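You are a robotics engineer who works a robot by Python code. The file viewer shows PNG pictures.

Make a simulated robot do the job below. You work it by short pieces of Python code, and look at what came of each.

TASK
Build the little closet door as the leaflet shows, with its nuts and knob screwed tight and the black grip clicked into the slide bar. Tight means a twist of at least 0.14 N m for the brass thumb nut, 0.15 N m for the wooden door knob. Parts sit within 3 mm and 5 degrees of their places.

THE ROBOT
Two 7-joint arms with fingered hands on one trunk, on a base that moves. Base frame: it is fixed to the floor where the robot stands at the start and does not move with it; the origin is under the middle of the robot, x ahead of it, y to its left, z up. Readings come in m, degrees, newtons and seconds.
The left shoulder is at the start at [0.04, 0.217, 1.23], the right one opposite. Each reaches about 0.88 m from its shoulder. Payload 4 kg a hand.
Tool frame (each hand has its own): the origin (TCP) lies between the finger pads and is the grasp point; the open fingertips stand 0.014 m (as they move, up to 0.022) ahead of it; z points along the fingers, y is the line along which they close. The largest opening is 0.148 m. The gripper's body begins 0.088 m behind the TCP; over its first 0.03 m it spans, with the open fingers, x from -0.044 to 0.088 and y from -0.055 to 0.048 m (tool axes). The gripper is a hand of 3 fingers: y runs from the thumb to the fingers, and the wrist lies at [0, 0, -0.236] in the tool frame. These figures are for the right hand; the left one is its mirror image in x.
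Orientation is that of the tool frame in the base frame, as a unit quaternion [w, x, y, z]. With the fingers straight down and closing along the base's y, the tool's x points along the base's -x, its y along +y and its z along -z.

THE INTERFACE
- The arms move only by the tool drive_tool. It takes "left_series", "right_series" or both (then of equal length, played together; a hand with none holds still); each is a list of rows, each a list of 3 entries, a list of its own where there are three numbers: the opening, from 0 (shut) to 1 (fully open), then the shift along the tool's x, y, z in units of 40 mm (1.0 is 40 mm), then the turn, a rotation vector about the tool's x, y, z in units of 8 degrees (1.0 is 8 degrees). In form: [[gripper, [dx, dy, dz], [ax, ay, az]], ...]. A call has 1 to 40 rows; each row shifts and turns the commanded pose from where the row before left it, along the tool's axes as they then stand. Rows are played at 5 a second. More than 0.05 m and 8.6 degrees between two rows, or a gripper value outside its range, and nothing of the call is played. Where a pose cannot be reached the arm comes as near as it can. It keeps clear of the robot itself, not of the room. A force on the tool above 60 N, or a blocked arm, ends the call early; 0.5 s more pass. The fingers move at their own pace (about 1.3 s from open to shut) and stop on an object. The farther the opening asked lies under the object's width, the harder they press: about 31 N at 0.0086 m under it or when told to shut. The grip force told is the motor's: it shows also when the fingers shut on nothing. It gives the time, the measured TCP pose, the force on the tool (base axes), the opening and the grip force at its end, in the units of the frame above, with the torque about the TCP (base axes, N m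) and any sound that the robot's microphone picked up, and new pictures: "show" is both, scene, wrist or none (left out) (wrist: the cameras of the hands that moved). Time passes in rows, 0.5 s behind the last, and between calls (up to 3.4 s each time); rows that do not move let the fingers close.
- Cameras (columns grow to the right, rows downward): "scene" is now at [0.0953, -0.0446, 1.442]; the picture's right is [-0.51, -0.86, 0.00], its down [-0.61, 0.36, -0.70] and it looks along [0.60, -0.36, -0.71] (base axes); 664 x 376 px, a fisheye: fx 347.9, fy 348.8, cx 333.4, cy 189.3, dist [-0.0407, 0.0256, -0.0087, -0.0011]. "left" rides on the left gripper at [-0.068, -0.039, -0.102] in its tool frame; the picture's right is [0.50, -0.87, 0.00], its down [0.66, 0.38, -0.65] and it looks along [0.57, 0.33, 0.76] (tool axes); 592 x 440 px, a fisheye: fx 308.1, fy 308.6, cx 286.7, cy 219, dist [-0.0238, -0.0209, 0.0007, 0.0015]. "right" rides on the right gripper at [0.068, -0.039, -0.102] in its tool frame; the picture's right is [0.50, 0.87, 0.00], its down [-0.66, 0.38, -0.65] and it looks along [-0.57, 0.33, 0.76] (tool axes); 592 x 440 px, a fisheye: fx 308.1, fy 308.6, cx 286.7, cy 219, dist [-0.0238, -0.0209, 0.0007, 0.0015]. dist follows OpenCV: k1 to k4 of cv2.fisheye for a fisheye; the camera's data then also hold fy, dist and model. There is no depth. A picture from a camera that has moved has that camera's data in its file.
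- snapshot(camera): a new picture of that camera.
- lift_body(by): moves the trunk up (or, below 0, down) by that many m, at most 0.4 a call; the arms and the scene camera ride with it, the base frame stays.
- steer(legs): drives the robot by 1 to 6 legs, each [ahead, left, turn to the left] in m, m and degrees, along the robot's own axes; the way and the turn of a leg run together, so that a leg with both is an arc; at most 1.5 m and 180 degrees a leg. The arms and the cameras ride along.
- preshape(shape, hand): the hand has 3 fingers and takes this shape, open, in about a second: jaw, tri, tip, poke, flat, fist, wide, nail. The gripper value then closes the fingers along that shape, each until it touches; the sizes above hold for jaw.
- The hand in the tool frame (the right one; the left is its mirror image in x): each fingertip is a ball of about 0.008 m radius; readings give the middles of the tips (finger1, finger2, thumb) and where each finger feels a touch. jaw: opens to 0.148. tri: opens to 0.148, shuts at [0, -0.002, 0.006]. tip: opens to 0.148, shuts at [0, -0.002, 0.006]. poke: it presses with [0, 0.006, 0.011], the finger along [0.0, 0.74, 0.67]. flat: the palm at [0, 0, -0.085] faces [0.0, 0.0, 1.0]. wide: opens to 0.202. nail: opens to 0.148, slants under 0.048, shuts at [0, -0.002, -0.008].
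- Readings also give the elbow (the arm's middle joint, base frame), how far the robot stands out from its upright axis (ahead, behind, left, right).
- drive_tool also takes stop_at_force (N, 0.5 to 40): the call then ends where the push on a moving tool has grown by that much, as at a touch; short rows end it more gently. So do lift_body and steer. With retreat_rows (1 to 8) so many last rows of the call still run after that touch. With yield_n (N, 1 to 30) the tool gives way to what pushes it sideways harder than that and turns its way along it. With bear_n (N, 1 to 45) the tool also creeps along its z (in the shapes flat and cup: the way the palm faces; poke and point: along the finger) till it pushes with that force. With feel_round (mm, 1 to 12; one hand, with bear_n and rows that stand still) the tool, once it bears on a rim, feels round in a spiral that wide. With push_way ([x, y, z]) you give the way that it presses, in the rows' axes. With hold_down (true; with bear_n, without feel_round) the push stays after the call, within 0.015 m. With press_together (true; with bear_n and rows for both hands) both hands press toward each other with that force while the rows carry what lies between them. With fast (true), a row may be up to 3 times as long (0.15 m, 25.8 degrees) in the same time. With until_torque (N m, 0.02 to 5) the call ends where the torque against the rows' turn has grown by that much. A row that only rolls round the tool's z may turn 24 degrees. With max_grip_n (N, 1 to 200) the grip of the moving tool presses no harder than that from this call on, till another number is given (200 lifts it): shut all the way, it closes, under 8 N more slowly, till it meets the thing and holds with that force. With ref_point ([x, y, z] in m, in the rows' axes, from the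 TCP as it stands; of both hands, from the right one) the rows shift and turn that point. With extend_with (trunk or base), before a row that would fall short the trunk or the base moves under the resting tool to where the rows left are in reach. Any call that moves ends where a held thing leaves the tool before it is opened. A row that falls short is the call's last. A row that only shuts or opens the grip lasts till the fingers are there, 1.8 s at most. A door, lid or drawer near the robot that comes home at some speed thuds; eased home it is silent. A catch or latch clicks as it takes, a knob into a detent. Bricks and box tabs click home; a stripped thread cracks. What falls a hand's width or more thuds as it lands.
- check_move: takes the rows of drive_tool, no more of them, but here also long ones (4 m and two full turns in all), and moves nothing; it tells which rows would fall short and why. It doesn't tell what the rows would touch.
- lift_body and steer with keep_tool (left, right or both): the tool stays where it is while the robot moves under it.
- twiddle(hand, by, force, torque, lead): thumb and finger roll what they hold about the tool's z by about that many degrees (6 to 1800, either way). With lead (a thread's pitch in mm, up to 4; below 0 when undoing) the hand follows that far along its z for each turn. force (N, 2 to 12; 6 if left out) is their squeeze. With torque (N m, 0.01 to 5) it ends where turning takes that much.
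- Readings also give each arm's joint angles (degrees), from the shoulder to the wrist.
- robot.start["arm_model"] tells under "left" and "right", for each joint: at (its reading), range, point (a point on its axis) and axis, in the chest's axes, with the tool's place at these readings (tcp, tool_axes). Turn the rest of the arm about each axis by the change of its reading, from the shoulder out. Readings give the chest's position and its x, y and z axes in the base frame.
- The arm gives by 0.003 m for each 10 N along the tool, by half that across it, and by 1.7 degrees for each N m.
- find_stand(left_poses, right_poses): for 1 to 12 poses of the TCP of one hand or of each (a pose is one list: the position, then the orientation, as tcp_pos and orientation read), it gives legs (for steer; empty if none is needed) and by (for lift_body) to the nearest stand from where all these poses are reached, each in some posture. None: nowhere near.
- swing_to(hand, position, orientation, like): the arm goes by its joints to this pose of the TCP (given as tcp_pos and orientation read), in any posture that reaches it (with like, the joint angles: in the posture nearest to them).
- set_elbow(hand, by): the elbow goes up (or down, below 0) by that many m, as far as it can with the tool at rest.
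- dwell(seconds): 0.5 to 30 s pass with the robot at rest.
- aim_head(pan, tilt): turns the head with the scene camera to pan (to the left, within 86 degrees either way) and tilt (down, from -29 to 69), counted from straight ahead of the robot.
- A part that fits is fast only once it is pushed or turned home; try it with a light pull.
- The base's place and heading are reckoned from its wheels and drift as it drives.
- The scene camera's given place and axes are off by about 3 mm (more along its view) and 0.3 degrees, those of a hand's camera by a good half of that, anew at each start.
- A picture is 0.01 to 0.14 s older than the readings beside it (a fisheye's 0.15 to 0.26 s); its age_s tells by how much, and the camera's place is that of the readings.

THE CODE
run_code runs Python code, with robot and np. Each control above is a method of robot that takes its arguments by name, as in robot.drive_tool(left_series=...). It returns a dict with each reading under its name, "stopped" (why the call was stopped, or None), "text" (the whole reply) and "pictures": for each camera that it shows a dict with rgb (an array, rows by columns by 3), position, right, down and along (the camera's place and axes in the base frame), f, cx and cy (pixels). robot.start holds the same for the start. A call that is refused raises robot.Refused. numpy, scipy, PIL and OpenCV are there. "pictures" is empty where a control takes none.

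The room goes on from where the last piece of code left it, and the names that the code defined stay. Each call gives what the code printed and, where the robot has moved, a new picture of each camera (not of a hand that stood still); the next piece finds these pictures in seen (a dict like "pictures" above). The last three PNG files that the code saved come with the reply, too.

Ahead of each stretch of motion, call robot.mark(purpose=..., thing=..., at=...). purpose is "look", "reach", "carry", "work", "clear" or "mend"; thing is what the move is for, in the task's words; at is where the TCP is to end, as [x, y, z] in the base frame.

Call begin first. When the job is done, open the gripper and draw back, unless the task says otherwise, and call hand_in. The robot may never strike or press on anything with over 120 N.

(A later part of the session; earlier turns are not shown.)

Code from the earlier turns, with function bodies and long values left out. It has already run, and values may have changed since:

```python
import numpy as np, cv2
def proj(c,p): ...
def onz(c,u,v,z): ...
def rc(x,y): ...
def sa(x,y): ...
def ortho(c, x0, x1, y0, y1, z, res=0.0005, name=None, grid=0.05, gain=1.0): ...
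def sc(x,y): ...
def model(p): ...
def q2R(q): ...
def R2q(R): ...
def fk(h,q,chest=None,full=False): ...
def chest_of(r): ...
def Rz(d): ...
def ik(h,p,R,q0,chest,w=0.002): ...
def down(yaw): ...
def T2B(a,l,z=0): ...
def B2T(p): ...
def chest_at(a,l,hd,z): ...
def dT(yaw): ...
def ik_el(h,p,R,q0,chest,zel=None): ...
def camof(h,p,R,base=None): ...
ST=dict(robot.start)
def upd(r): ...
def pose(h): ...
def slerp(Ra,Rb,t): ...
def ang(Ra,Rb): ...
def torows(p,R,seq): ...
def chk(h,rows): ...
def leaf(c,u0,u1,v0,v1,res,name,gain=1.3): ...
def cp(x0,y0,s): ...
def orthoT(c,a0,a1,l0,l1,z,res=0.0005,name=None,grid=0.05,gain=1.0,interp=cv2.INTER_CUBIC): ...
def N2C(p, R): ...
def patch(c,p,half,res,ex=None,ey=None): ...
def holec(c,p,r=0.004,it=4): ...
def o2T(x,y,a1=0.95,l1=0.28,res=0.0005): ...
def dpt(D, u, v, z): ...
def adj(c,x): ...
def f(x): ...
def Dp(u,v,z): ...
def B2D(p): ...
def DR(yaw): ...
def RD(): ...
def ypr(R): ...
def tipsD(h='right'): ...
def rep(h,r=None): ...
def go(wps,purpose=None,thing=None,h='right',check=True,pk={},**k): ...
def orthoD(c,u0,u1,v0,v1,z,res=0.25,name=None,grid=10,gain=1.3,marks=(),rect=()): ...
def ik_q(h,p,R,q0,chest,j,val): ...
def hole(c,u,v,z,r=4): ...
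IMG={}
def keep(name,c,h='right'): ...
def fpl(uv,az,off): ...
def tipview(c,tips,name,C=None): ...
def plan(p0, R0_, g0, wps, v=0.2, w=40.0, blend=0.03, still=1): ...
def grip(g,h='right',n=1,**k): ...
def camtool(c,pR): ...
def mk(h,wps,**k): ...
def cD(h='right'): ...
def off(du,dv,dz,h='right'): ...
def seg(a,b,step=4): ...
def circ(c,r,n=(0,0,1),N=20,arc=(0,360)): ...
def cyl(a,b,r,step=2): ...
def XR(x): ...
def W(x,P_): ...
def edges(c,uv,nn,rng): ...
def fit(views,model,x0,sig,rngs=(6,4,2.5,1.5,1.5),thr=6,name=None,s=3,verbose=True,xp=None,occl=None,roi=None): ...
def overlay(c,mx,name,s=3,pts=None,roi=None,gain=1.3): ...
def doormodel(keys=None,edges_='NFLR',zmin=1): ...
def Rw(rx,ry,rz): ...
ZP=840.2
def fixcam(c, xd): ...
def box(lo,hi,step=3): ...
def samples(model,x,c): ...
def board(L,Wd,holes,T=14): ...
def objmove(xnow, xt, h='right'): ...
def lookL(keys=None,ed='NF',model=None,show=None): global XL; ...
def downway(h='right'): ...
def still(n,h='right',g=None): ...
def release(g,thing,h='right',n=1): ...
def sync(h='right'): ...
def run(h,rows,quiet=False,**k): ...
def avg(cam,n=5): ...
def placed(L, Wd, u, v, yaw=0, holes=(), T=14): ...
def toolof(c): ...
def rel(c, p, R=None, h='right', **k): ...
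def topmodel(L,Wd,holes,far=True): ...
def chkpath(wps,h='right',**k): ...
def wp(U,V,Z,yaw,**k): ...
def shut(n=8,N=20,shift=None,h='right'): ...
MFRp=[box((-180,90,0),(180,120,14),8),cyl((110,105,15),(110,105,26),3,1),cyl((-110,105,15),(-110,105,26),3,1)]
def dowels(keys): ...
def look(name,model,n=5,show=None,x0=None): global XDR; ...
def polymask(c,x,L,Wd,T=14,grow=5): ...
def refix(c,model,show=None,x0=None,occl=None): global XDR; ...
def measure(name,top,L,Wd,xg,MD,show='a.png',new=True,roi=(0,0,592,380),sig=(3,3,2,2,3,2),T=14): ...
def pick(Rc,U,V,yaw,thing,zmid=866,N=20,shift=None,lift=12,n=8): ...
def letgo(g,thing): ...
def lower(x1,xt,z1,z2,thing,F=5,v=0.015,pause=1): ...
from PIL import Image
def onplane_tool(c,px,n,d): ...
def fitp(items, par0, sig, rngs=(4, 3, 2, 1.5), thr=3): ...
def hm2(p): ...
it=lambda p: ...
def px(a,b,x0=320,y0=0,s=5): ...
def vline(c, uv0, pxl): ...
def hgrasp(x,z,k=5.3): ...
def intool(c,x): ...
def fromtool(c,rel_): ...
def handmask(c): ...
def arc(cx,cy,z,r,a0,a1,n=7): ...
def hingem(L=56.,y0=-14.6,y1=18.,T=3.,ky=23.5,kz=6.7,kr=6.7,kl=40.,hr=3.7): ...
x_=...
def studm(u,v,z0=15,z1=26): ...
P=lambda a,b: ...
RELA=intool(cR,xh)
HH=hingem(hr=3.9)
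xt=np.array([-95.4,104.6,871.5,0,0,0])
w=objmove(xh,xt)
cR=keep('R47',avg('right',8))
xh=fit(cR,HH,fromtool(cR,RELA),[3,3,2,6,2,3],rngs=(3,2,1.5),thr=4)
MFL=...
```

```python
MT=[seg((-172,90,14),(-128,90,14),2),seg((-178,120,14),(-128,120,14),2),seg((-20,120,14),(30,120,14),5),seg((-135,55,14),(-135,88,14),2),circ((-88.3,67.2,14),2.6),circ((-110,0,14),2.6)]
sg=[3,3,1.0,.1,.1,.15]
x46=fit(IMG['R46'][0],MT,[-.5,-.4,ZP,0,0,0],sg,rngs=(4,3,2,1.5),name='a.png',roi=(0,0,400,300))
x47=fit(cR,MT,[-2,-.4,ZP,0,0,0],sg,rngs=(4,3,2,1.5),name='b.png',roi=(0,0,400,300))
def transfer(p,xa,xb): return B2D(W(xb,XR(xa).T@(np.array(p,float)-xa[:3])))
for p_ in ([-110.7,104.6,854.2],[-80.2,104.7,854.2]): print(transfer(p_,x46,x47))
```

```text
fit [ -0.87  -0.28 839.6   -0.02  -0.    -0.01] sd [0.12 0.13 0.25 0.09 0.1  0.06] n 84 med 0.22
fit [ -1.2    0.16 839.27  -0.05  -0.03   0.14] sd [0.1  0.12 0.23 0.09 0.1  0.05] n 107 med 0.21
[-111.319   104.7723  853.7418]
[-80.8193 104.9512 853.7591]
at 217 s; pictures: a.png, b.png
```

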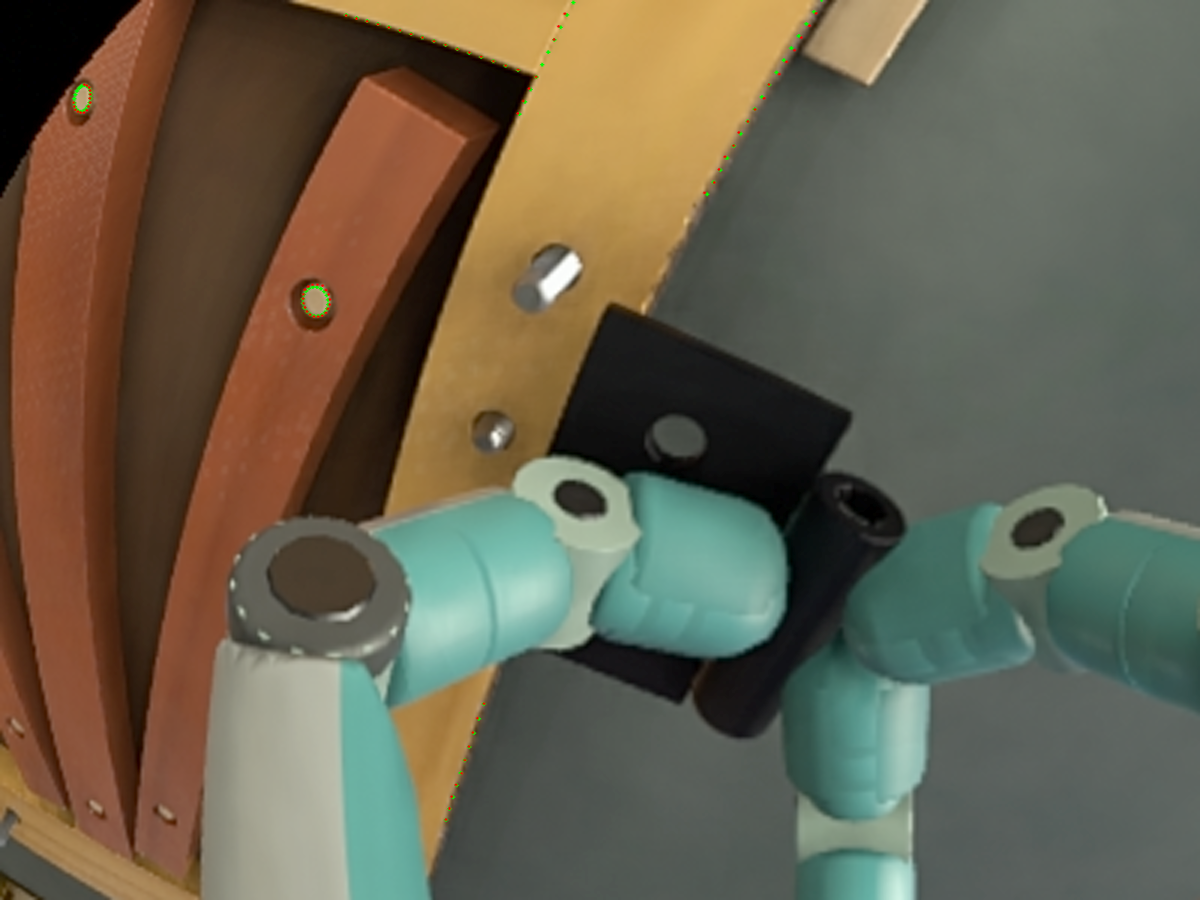

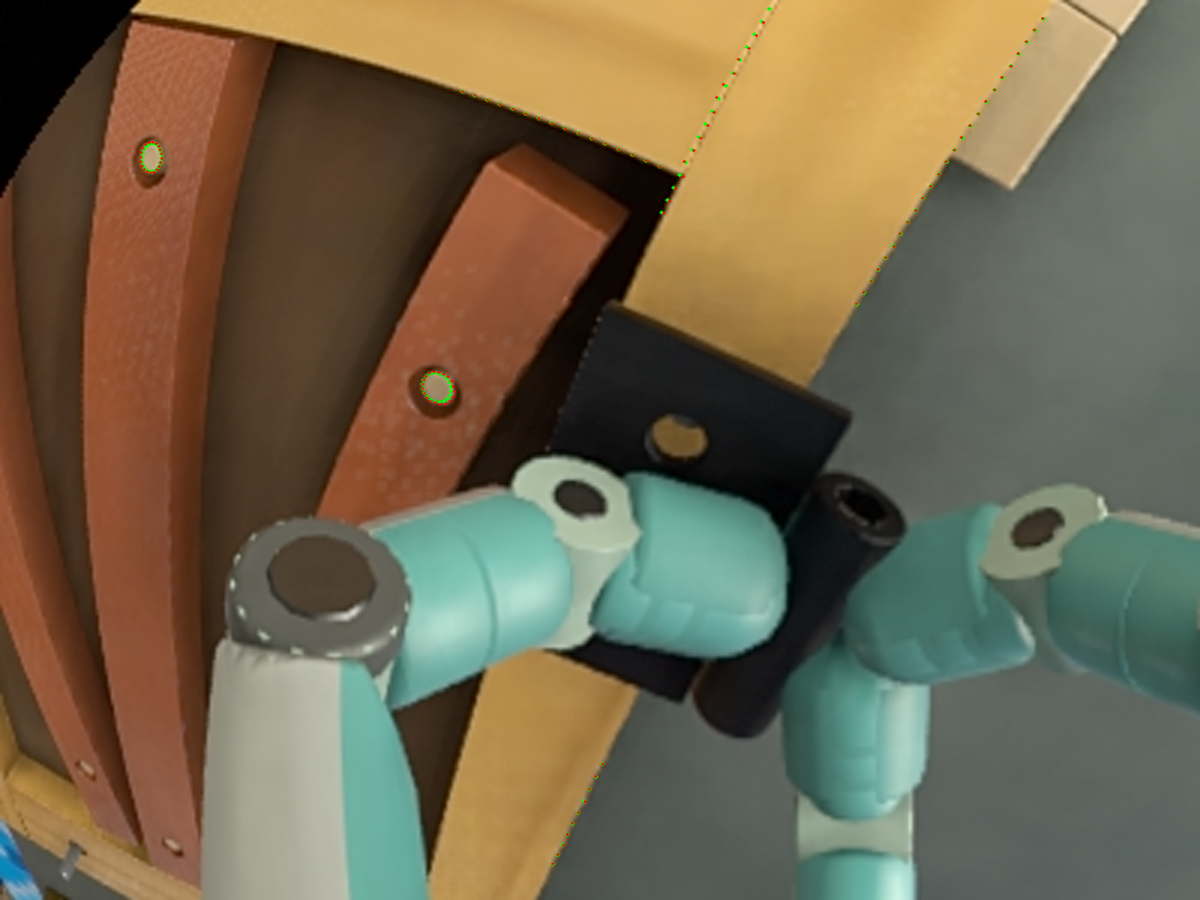

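```python
xt=np.array([-96.1,104.9,871,0,0.3,0.2])
r=lower(xh,xt,871,851.5,'hinge leaf',F=3,v=0.012,pause=0)
cR=keep('R48',avg('right',8))
xh=fit(cR,HH,fromtool(cR,RELA),[3,3,2,6,2,3],rngs=(4,3,2,1.5),thr=4); print(intool(cR,xh)[0])
x48=fit(cR,MT,x47,sg,rngs=(4,3,2,1.5))
overlay(cR,[(HH,xh),(MT,x48)],'a.png',roi=(120,20,340,260))
```

```text
right t=220.5 D=[-98.4 134.7 856.7] yaw=-90.90 lean=[ 2.81 -0.29] gap=8.5 gf=10.1 Fuvz=[ 0.5  1.3 -0.3] Muvz=[ 0.02 -0.04  0.  ] q=[75, 31, -88, 74, -132, 100, -131] elz=1.15
   tips [[6.9, 5.0, -7.9], [-6.2, 5.5, -7.9], [-0.4, -16.9, -9.3]]
  STOPPED: stopped in row 12 (right hand): the force on the tool changed by as much as was asked; the commanded pose now lies on the row's line, as far along as the tool got
  | right_touch: [-, -, [0.0006, -0.0115, -0.0051]]
  | stopped in row 12 (right hand): the force on the tool changed by as much as was asked; the commanded pose now lies on the row's line, as far along as the tool got
fit [-96.25 104.41 855.31  -3.56   0.99   0.23] sd [0.19 0.07 0.27 0.42 0.23 0.14] n 114 med 0.21
[ -1.4321 -31.0557   2.3754]
fit [ -1.57  -0.13 839.42  -0.15  -0.05  -0.06] sd [0.09 0.11 0.21 0.08 0.09 0.05] n 108 med 0.2
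at 220 s; pictures: scene, right, a.png
```

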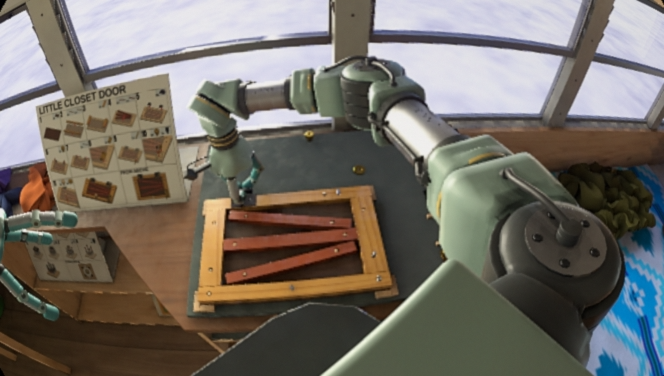

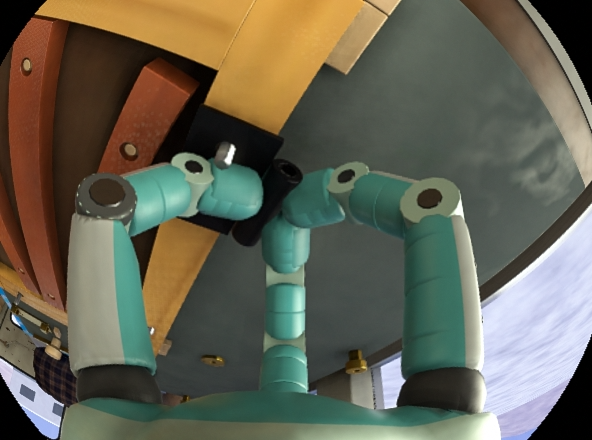

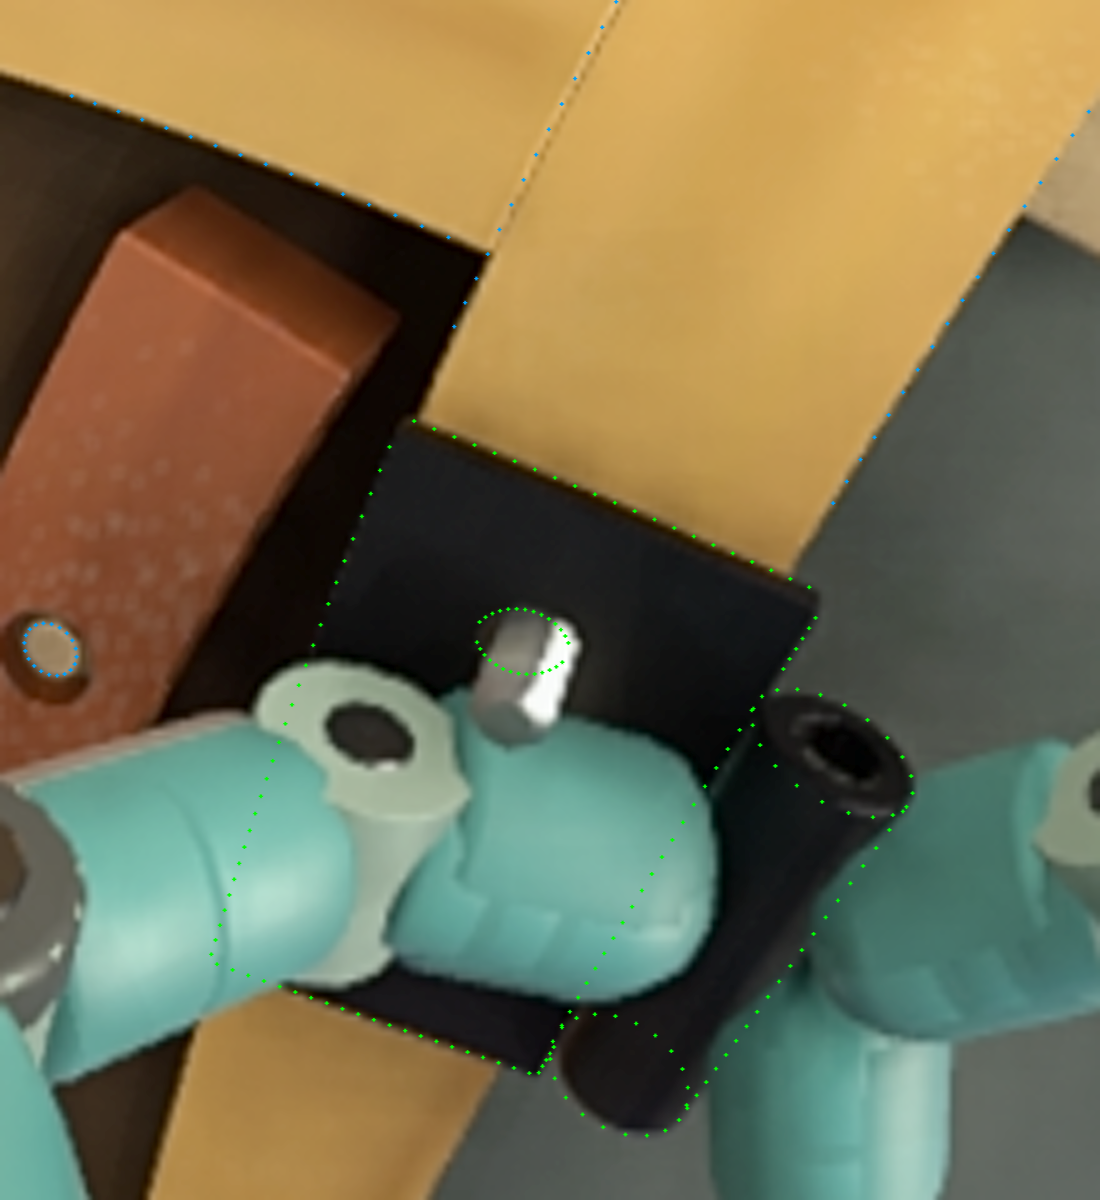

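```python
r=go([dict(p=off(0,0.2,-2.6),v=0.006)],'work','hinge leaf',pk=dict(still=2),stop_at_force=6)
cR=keep('R49',avg('right',8))
HH2=hingem(hr=3.9)[:8]
xh=fit(cR,HH2,xh-[0,0,1,0,0,0],[3,3,2,6,2,3],rngs=(4,3,2,1.5),thr=4); print(intool(cR,xh)[0])
x49=fit(cR,MT,x48,sg,rngs=(4,3,2,1.5))
overlay(cR,[(HH2,xh),(MT,x49)],'a.png',roi=(120,20,340,260))
cL=avg('left',8); uv=proj(cL,Dp(-95,110,858)); print(uv)
x0,y0=int(uv[0])-35,int(uv[1])-35
Image.fromarray(np.clip(cv2.resize(cL['rgb'][y0:y0+70,x0:x0+70],None,fx=14,fy=14,interpolation=cv2.INTER_CUBIC)[::-1,::-1]*1.2,0,255).astype(np.uint8)).save('b.png')
```

```text
right t=221.8 D=[-98.2 134.8 857.1] yaw=-91.06 lean=[ 2.74 -0.39] gap=9.2 gf=10.2 Fuvz=[-0.  -0.2  5.2] Muvz=[-0.08  0.04  0.01] q=[75, 31, -88, 73, -132, 100, -132] elz=1.15
   tips [[6.9, 5.0, -7.9], [-7.3, 4.7, -8.5], [-0.4, -16.9, -9.3]]
  | right_mean force: [-0.16, -0.79, 4.6]
  | right_touch: [[0.0026, 0.0012, -0.003], -, [0.0006, -0.0145, -0.0042]]
fit [-96.43 104.48 855.55  -4.49   1.2    0.19] sd [0.21 0.08 0.32 0.44 0.26 0.14] n 89 med 0.17
[ -1.2845 -31.1765   1.5222]
fit [ -1.71  -0.27 839.46  -0.25  -0.07  -0.11] sd [0.09 0.11 0.21 0.08 0.09 0.04] n 108 med 0.18
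[356.8214 138.4017]
at 222 s; pictures: scene, a.png, b.png
```

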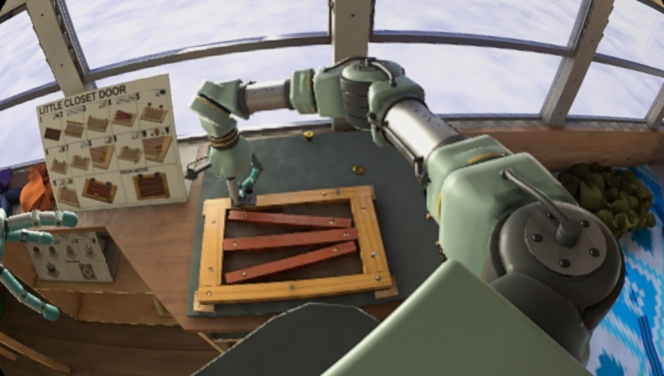

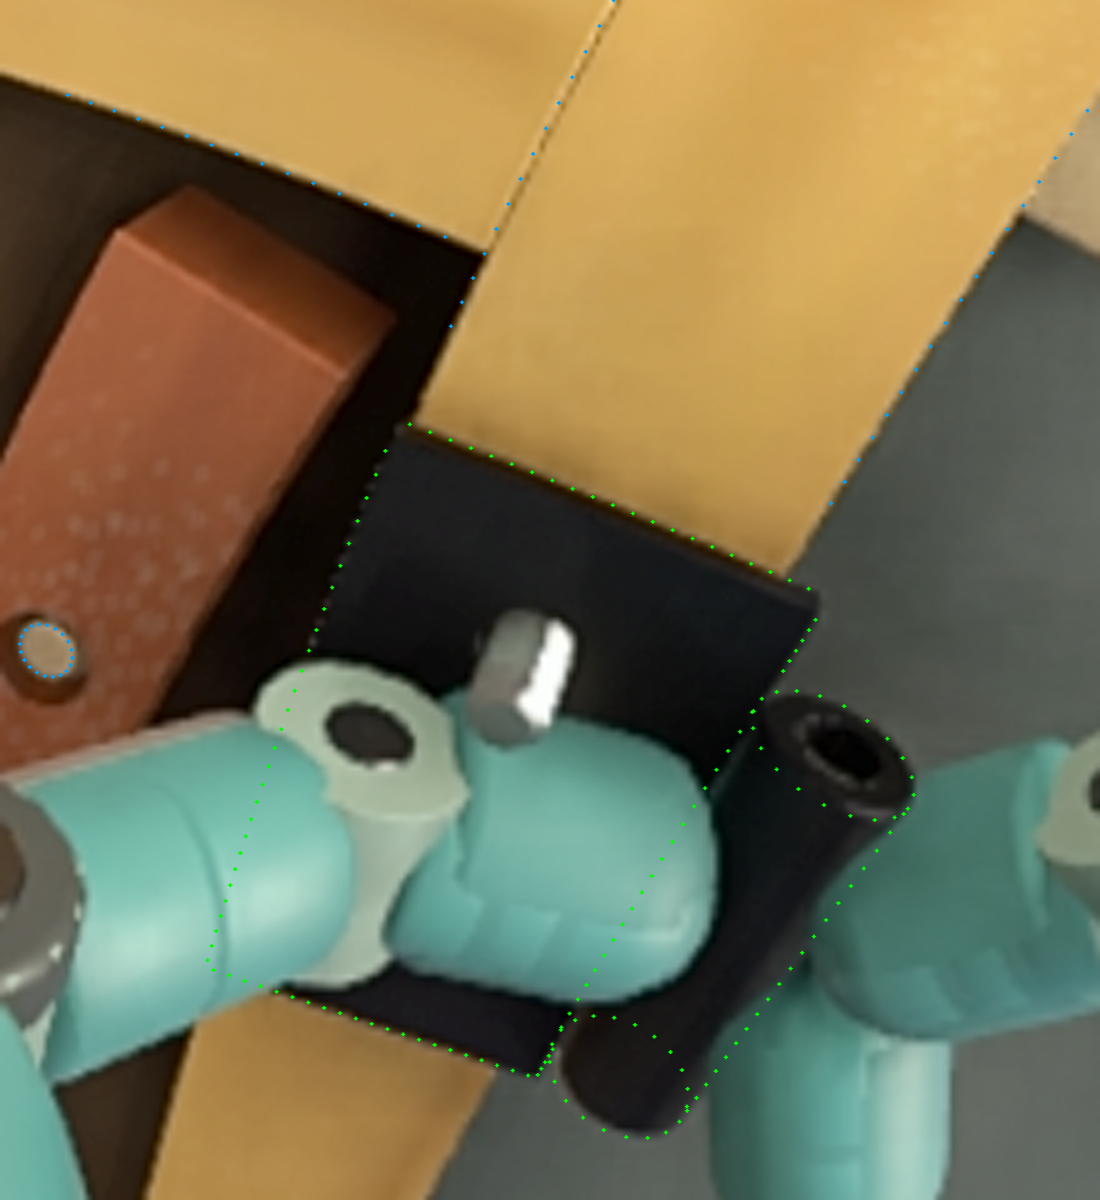

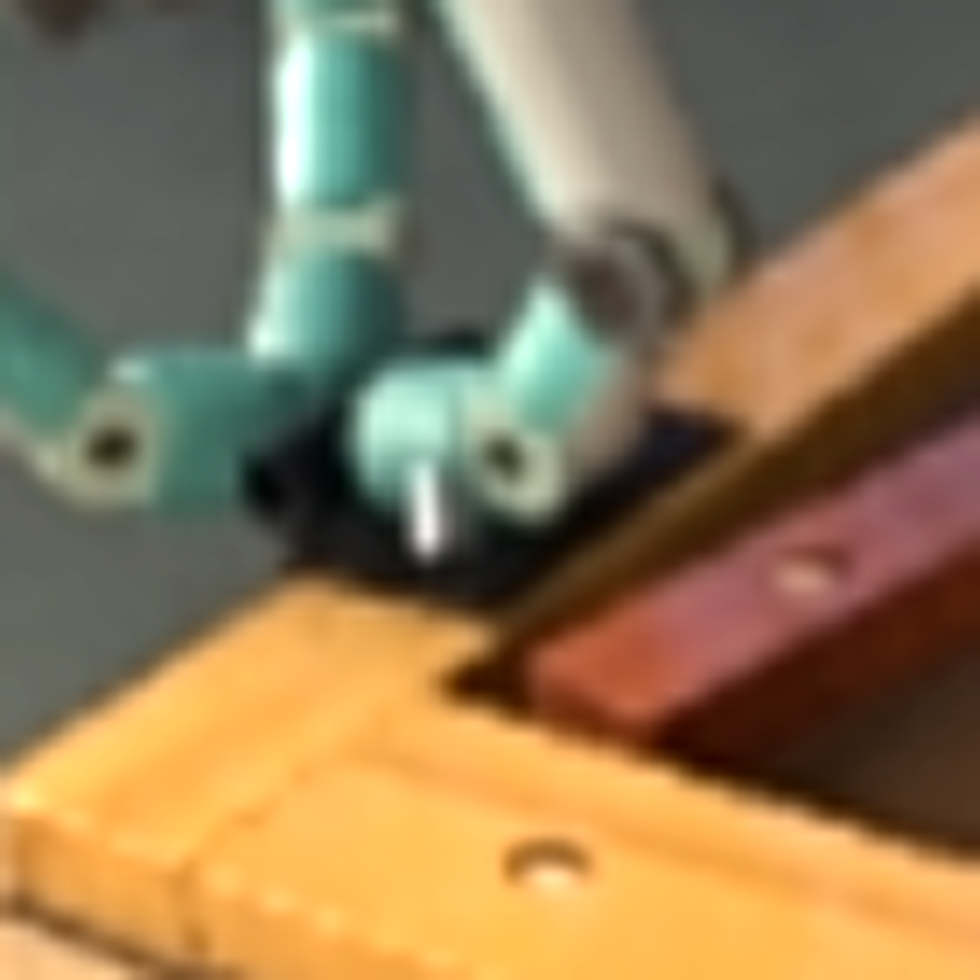

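```python
r=go([dict(p=off(0,0,2.5),v=0.012),dict(p=off(0,0,4),g=0.24,v=0.003),dict(p=off(6,0,36),v=0.08)],'clear','hinge leaf',pk=dict(blend=0.001,still=2))
cR=keep('R50',avg('right',8))
x50=fit(cR,MT,x49,sg,rngs=(6,4,3,2,1.5))
xh=fit(cR,HH2,[-95+x50[0],105+x50[1],x50[2]+14,0,0,0],[2,2,2,4,2,3],rngs=(4,3,2,1.5),thr=4)
overlay(cR,[(HH2,xh),(MT,x50)],'a.png',roi=(120,20,340,260))
```

```text
right t=223.7 D=[-92.5 134.6 889.6] yaw=-91.06 lean=[ 2.74 -0.39] gap=36.8 gf=0.0 Fuvz=[-0.5  0.1  0.5] Muvz=[-0.02  0.04 -0.02] q=[78, 33, -89, 78, -131, 103, -131] elz=1.17
   tips [[22.5, 12.8, -8.7], [-22.7, 13.0, -7.3], [-0.5, -26.1, -8.2]]
  | right_mean force: [0.22, -0.08, 0.35]
fit [ -1.57  -1.59 840.15  -0.29  -0.08  -0.07] sd [0.1  0.12 0.25 0.09 0.1  0.05] n 101 med 0.22
fit [-95.84 102.89 854.92  -3.2   -0.4   -0.22] sd [0.17 0.09 0.43 1.05 0.66 0.25] n 118 med 0.25
at 224 s; pictures: scene, right, a.png
```

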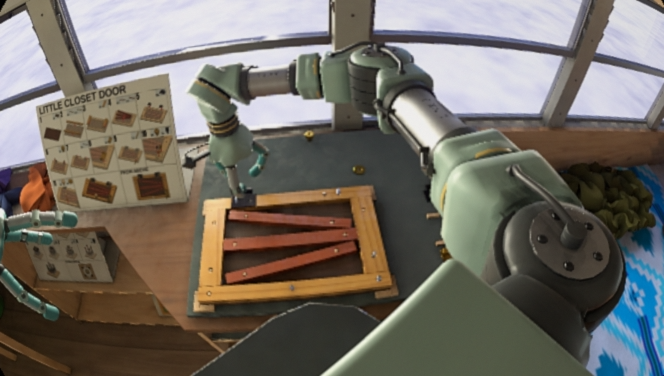

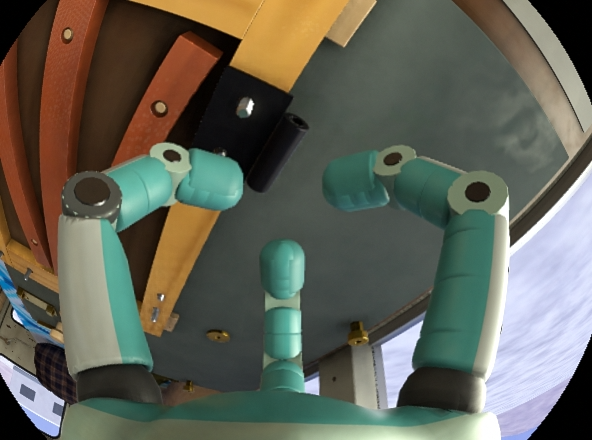

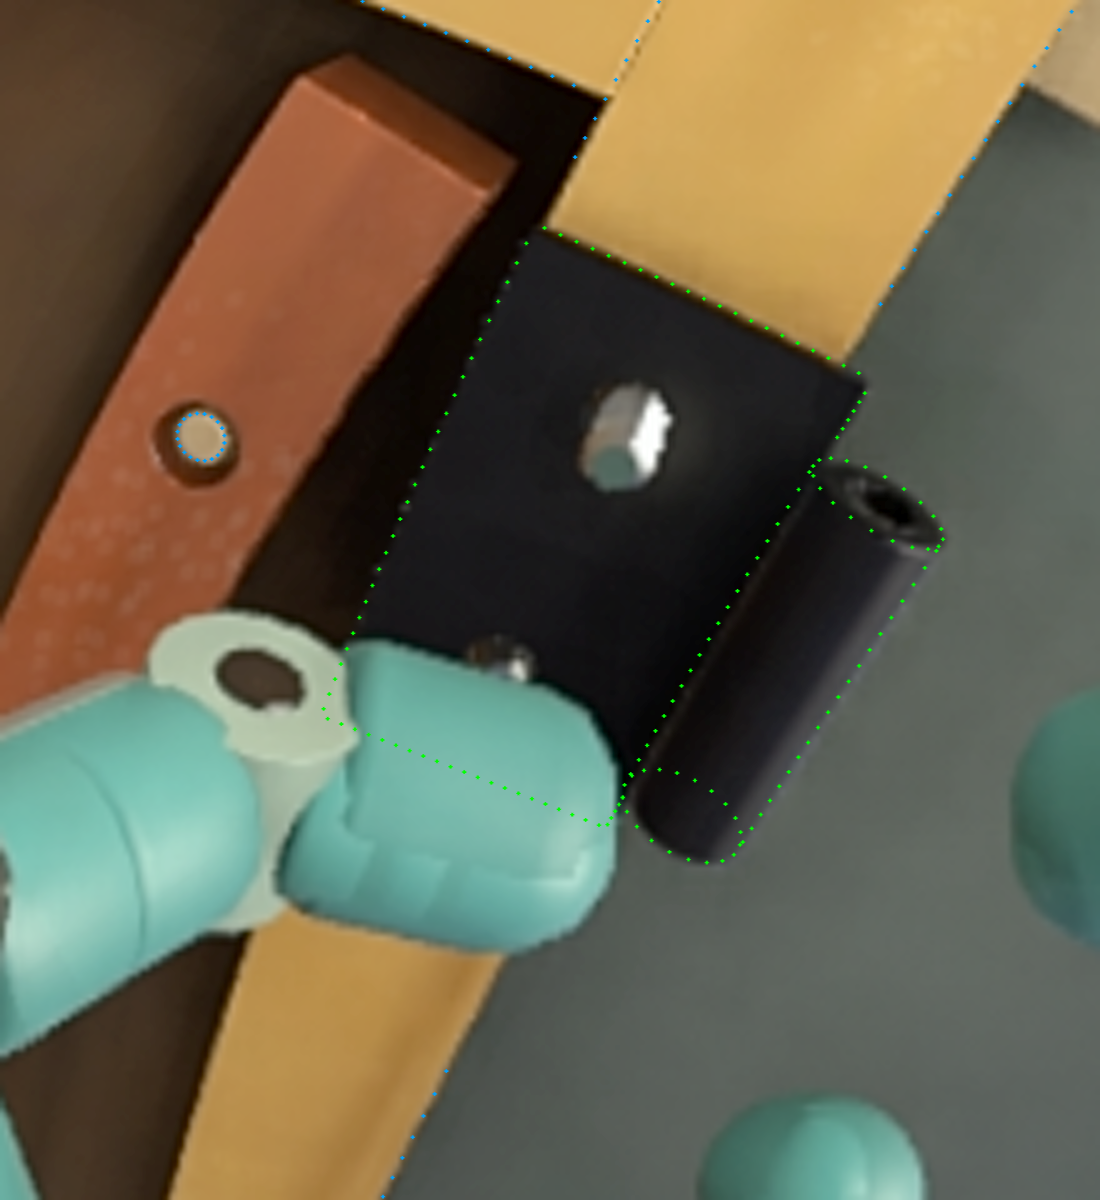

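```python
xB=np.array([335.5,90.5,832,0,0,0.])
w1=hgrasp(xB,892); w2=hgrasp(xB,853); w2['v']=0.08
r=go([wp(-50,135,900,270),w1,w2],'reach','hinge leaf',pk=dict(v=0.22,blend=0.015,still=3))
cR=keep('R51',avg('right',5))
xB1=fit(cR,HH,xB,[2,2,1.5,.3,.3,2],rngs=(8,6,4,3,2,1.5),thr=4,name='a.png',roi=(100,20,500,380)); print(B2D(toolof(cR)[0]),tipsD())
```

```text
right t=227.2 D=[337.6 117.9 852. ] yaw=-90.10 lean=[ 0.09 -0.07] gap=36.8 gf=0.0 Fuvz=[-0.1 -0.4 -0.6] Muvz=[0. 0. 0.] q=[64, 91, -92, 100, -116, 73, -155] elz=1.22
   tips [[22.5, 12.8, -8.7], [-22.7, 13.0, -7.3], [-0.5, -26.1, -8.2]]
  | right_mean force: [0.16, -0.12, 0.03]
fit [335.13  89.91 829.13  -0.15   0.16  -0.07] sd [0.1  0.06 0.23 0.28 0.27 0.16] n 130 med 0.21
[340.1193 118.1324 851.6733] [[315.0879 130.77   860.6487]
 [360.2904 130.8885 859.3205]
 [338.0199  91.8289 860.2323]]
at 227 s; pictures: scene, right, a.png
```

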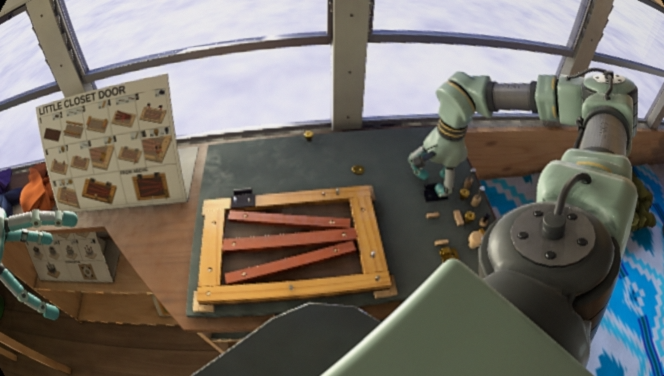

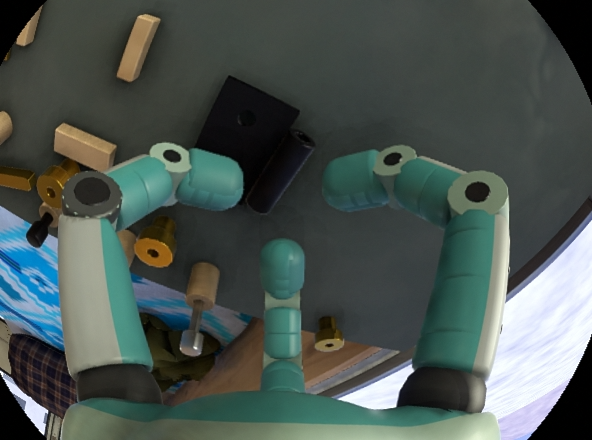

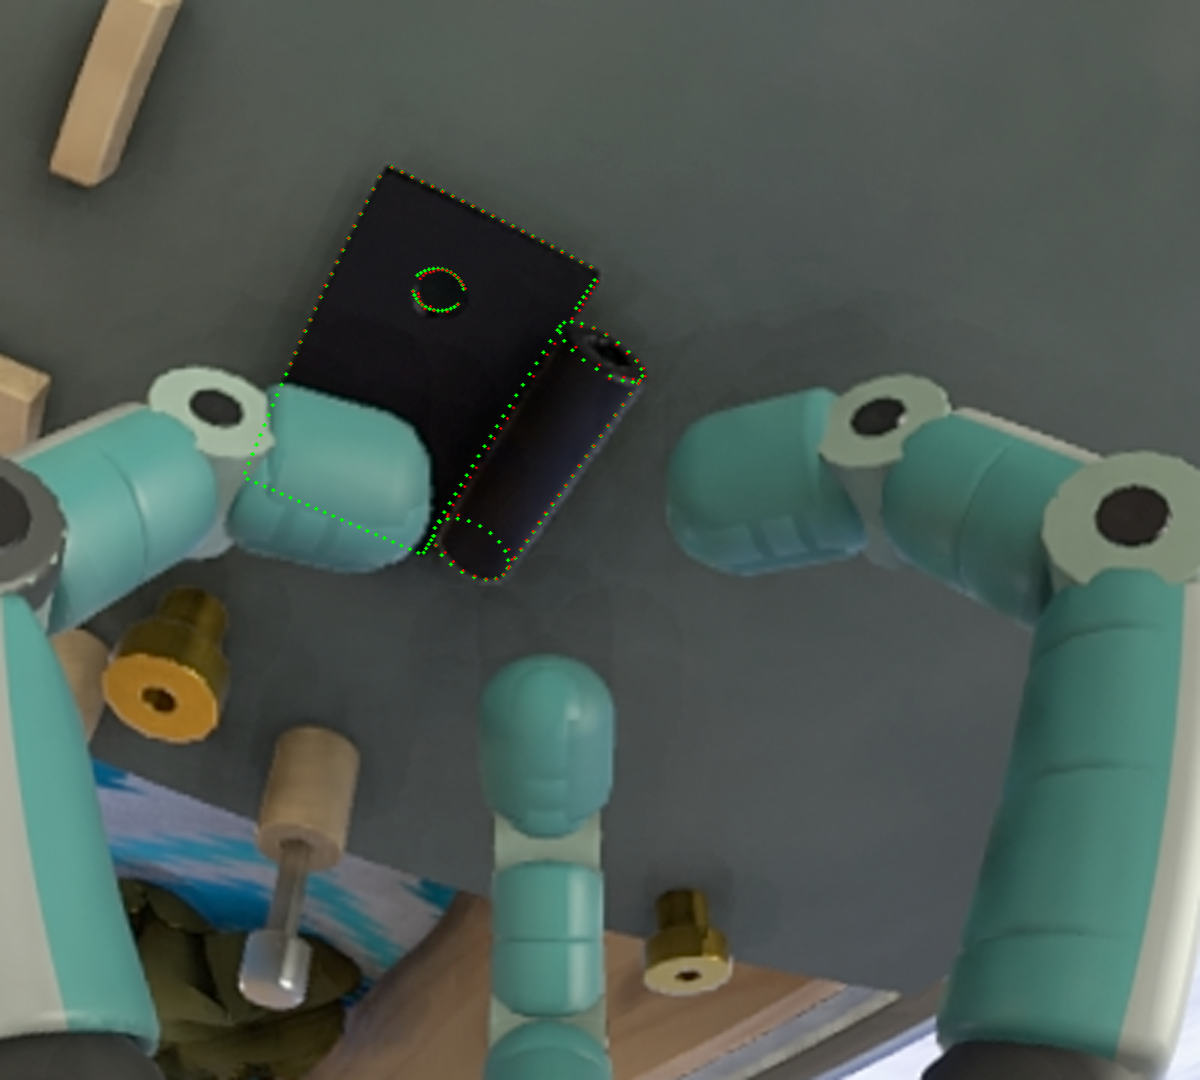

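```python
zf=xB1[2]
wa=hgrasp(xB1,zf+12); wb=hgrasp(xB1,zf-1)
r=go([rel(cR,wa['p'],wa['R'],v=0.03),rel(cR,wb['p'],wb['R'],v=0.012)],'reach','hinge leaf',pk=dict(blend=0.002,still=0),stop_at_force=2.5)
if r['stopped']:
    r=run('right',still(6,g=0.0),max_grip_n=9)
    cR=keep('R52',avg('right',5))
    xB2=fit(cR,HH,fromtool(cR,(np.array([0,-31,3.3]),RELA[1])),[3,3,2,6,2,3],rngs=(8,6,4,3,2,1.5),thr=4,name='a.png',roi=(140,60,400,320)); print(intool(cR,xB2)[0])
```

```text
right t=229.4 D=[333.7 120.5 834.5] yaw=-90.10 lean=[ 0.09 -0.07] gap=36.7 gf=0.0 Fuvz=[0.4 0.6 1.1] Muvz=[-0.03  0.01 -0.02] q=[62, 89, -93, 99, -115, 70, -153] elz=1.22
   tips [[22.5, 12.8, -8.7], [-22.7, 13.0, -7.3], [-0.5, -26.1, -8.2]]
  STOPPED: stopped in row 9 (right hand): the force on the tool changed by as much as was asked; the commanded pose now lies on the row's line, as far along as the tool got
  | right_touch: [-, -, [0.0003, -0.0268, -0.0015]]
  | stopped in row 9 (right hand): the force on the tool changed by as much as was asked; the commanded pose now lies on the row's line, as far along as the tool got
right t=231.5 D=[333.6 120.3 834.9] yaw=-90.10 lean=[ 0.09 -0.07] gap=8.9 gf=5.2 Fuvz=[-0.7  1.1  2.2] Muvz=[-0.   -0.02 -0.02] q=[62, 89, -93, 99, -115, 70, -153] elz=1.22
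   tips [[7.0, 4.9, -8.2], [-6.9, 4.4, -8.3], [0.5, -16.9, -8.3]]
  | right_mean force: [0.25, 0.08, 1.6]
  | right_touch: [[0.0034, 0.0025, -0.0046], [-0.0024, 0.004, -0.0039], [-0.0001, -0.0131, -0.0058]]
fit [332.79  89.43 831.67   0.93   1.09   0.17] sd [0.15 0.07 0.25 0.54 0.25 0.18] n 110 med 0.12
[  0.4331 -31.0748   3.3462]
at 232 s; pictures: scene, right, a.png
```

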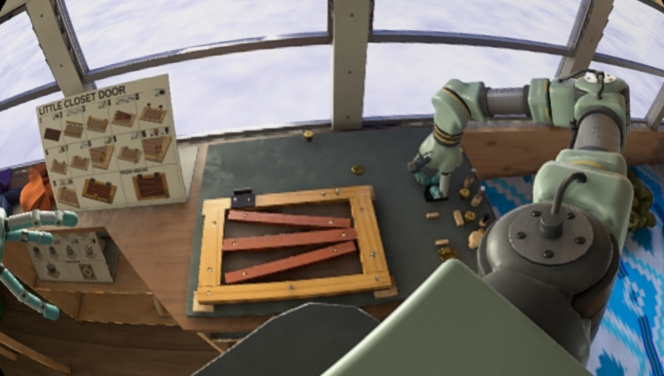

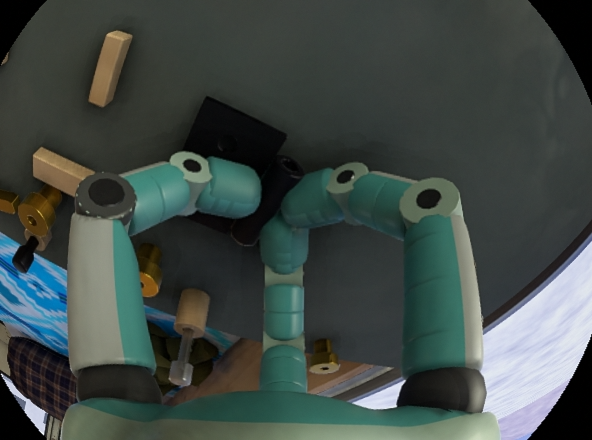

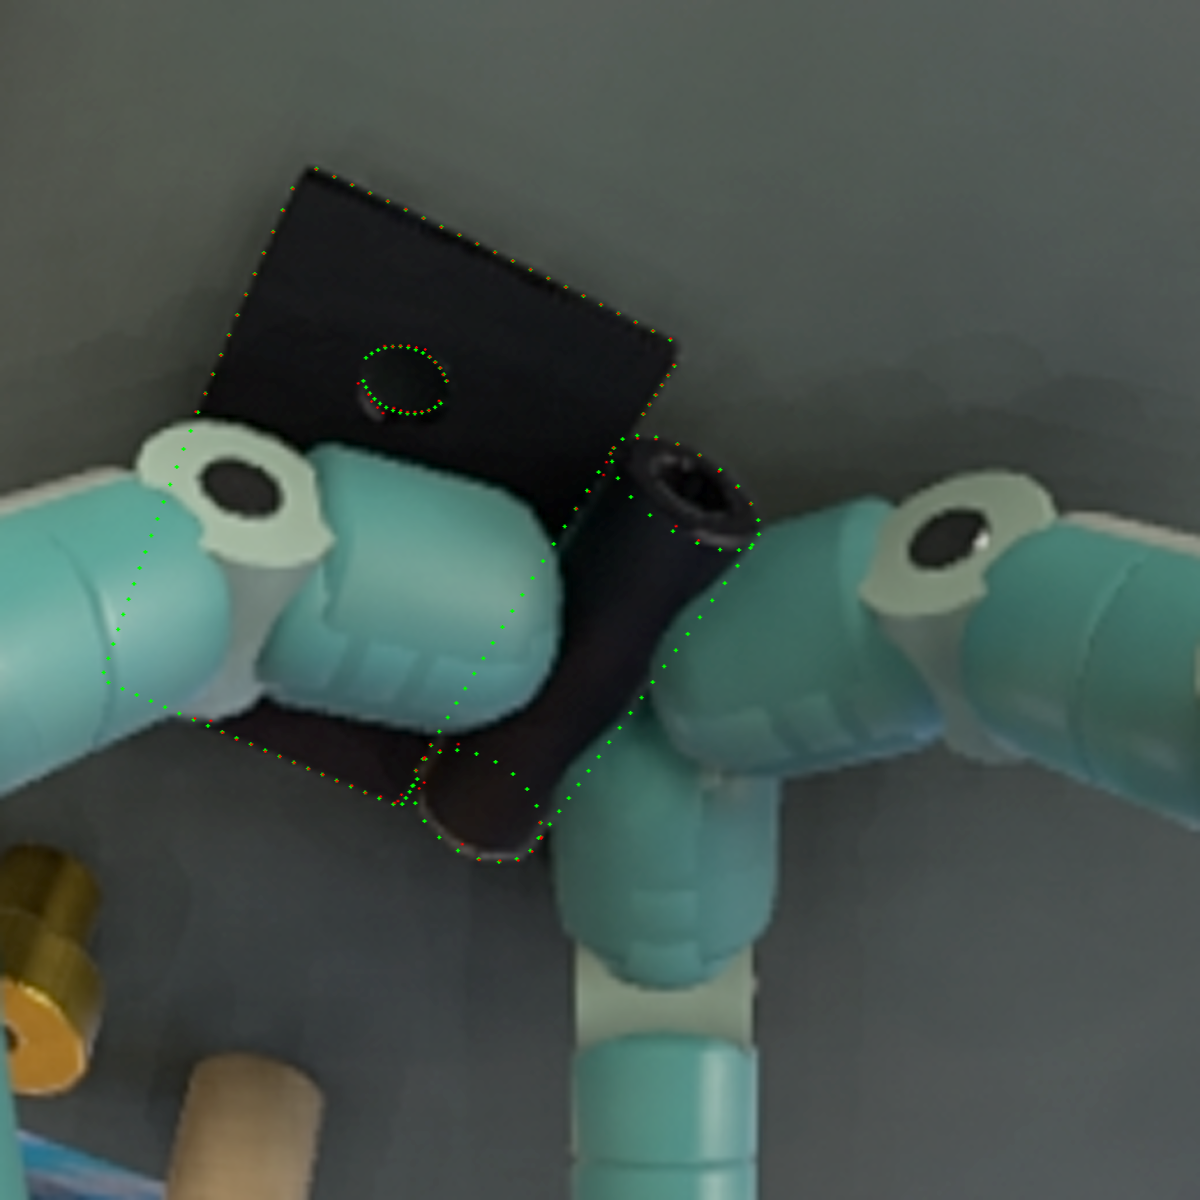

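```python
RELA=intool(cR,xB2)
r=run('right',still(1,g=0.0),max_grip_n=10,quiet=True)
print('gf',ST['right_grasp_force'])
r=go([dict(p=off(0,0,10),v=0.03),dict(p=off(-10,3,50),v=0.1),wp(110,162,892,270),wp(95,162,882,270,v=0.05)],'carry','hinge leaf',pk=dict(v=0.2,blend=0.012,still=3))
cR=keep('R53',avg('right',8))
xh=fit(cR,HH,fromtool(cR,(RELA[0]+[0,0,1],RELA[1])),[3,3,2,6,2,3],rngs=(6,4,3,2,1.5),thr=4); print(intool(cR,xh)[0])
MTR=[seg((20,90,14),(75,90,14),2),seg((20,120,14),(65,120,14),2),seg((150,120,14),(178,120,14),3),circ((88.3,32.8,14),2.6),circ((80,105,14),3.7),circ((110,105,14),4.0)]+studm(110,105)
overlay(cR,[(HH,xh),(MTR,[0,0,ZP,0,0,0])],'a.png',roi=(0,0,420,380))
Image.fromarray(np.clip(cv2.resize(cR['rgb'][60:180,130:250],None,fx=10,fy=10,interpolation=cv2.INTER_CUBIC)*1.2,0,255).astype(np.uint8)).save('b.png')
```

```text
gf 4.7
right t=235.1 D=[ 94.  160.1 881.6] yaw=-90.10 lean=[ 0.09 -0.07] gap=7.7 gf=9.8 Fuvz=[ 0.2 -0.9 -0.8] Muvz=[ 0.02 -0.    0.  ] q=[72, 61, -84, 94, -129, 97, -140] elz=1.17
   tips [[5.4, 5.7, -7.9], [-6.1, 4.5, -8.6], [0.5, -16.9, -8.3]]
  | right_mean force: [-0.23, -0.14, -0.85]
  | right_touch: [-, [-0.0019, 0.0016, -0.0038], [0.0002, -0.0119, -0.0057]]
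fit [ 95.59 130.3  878.31  -0.02   0.58  -0.05] sd [0.14 0.06 0.25 0.48 0.23 0.14] n 121 med 0.2
[  0.0867 -30.9639   4.4238]
at 235 s; pictures: scene, right, a.png, b.png
```

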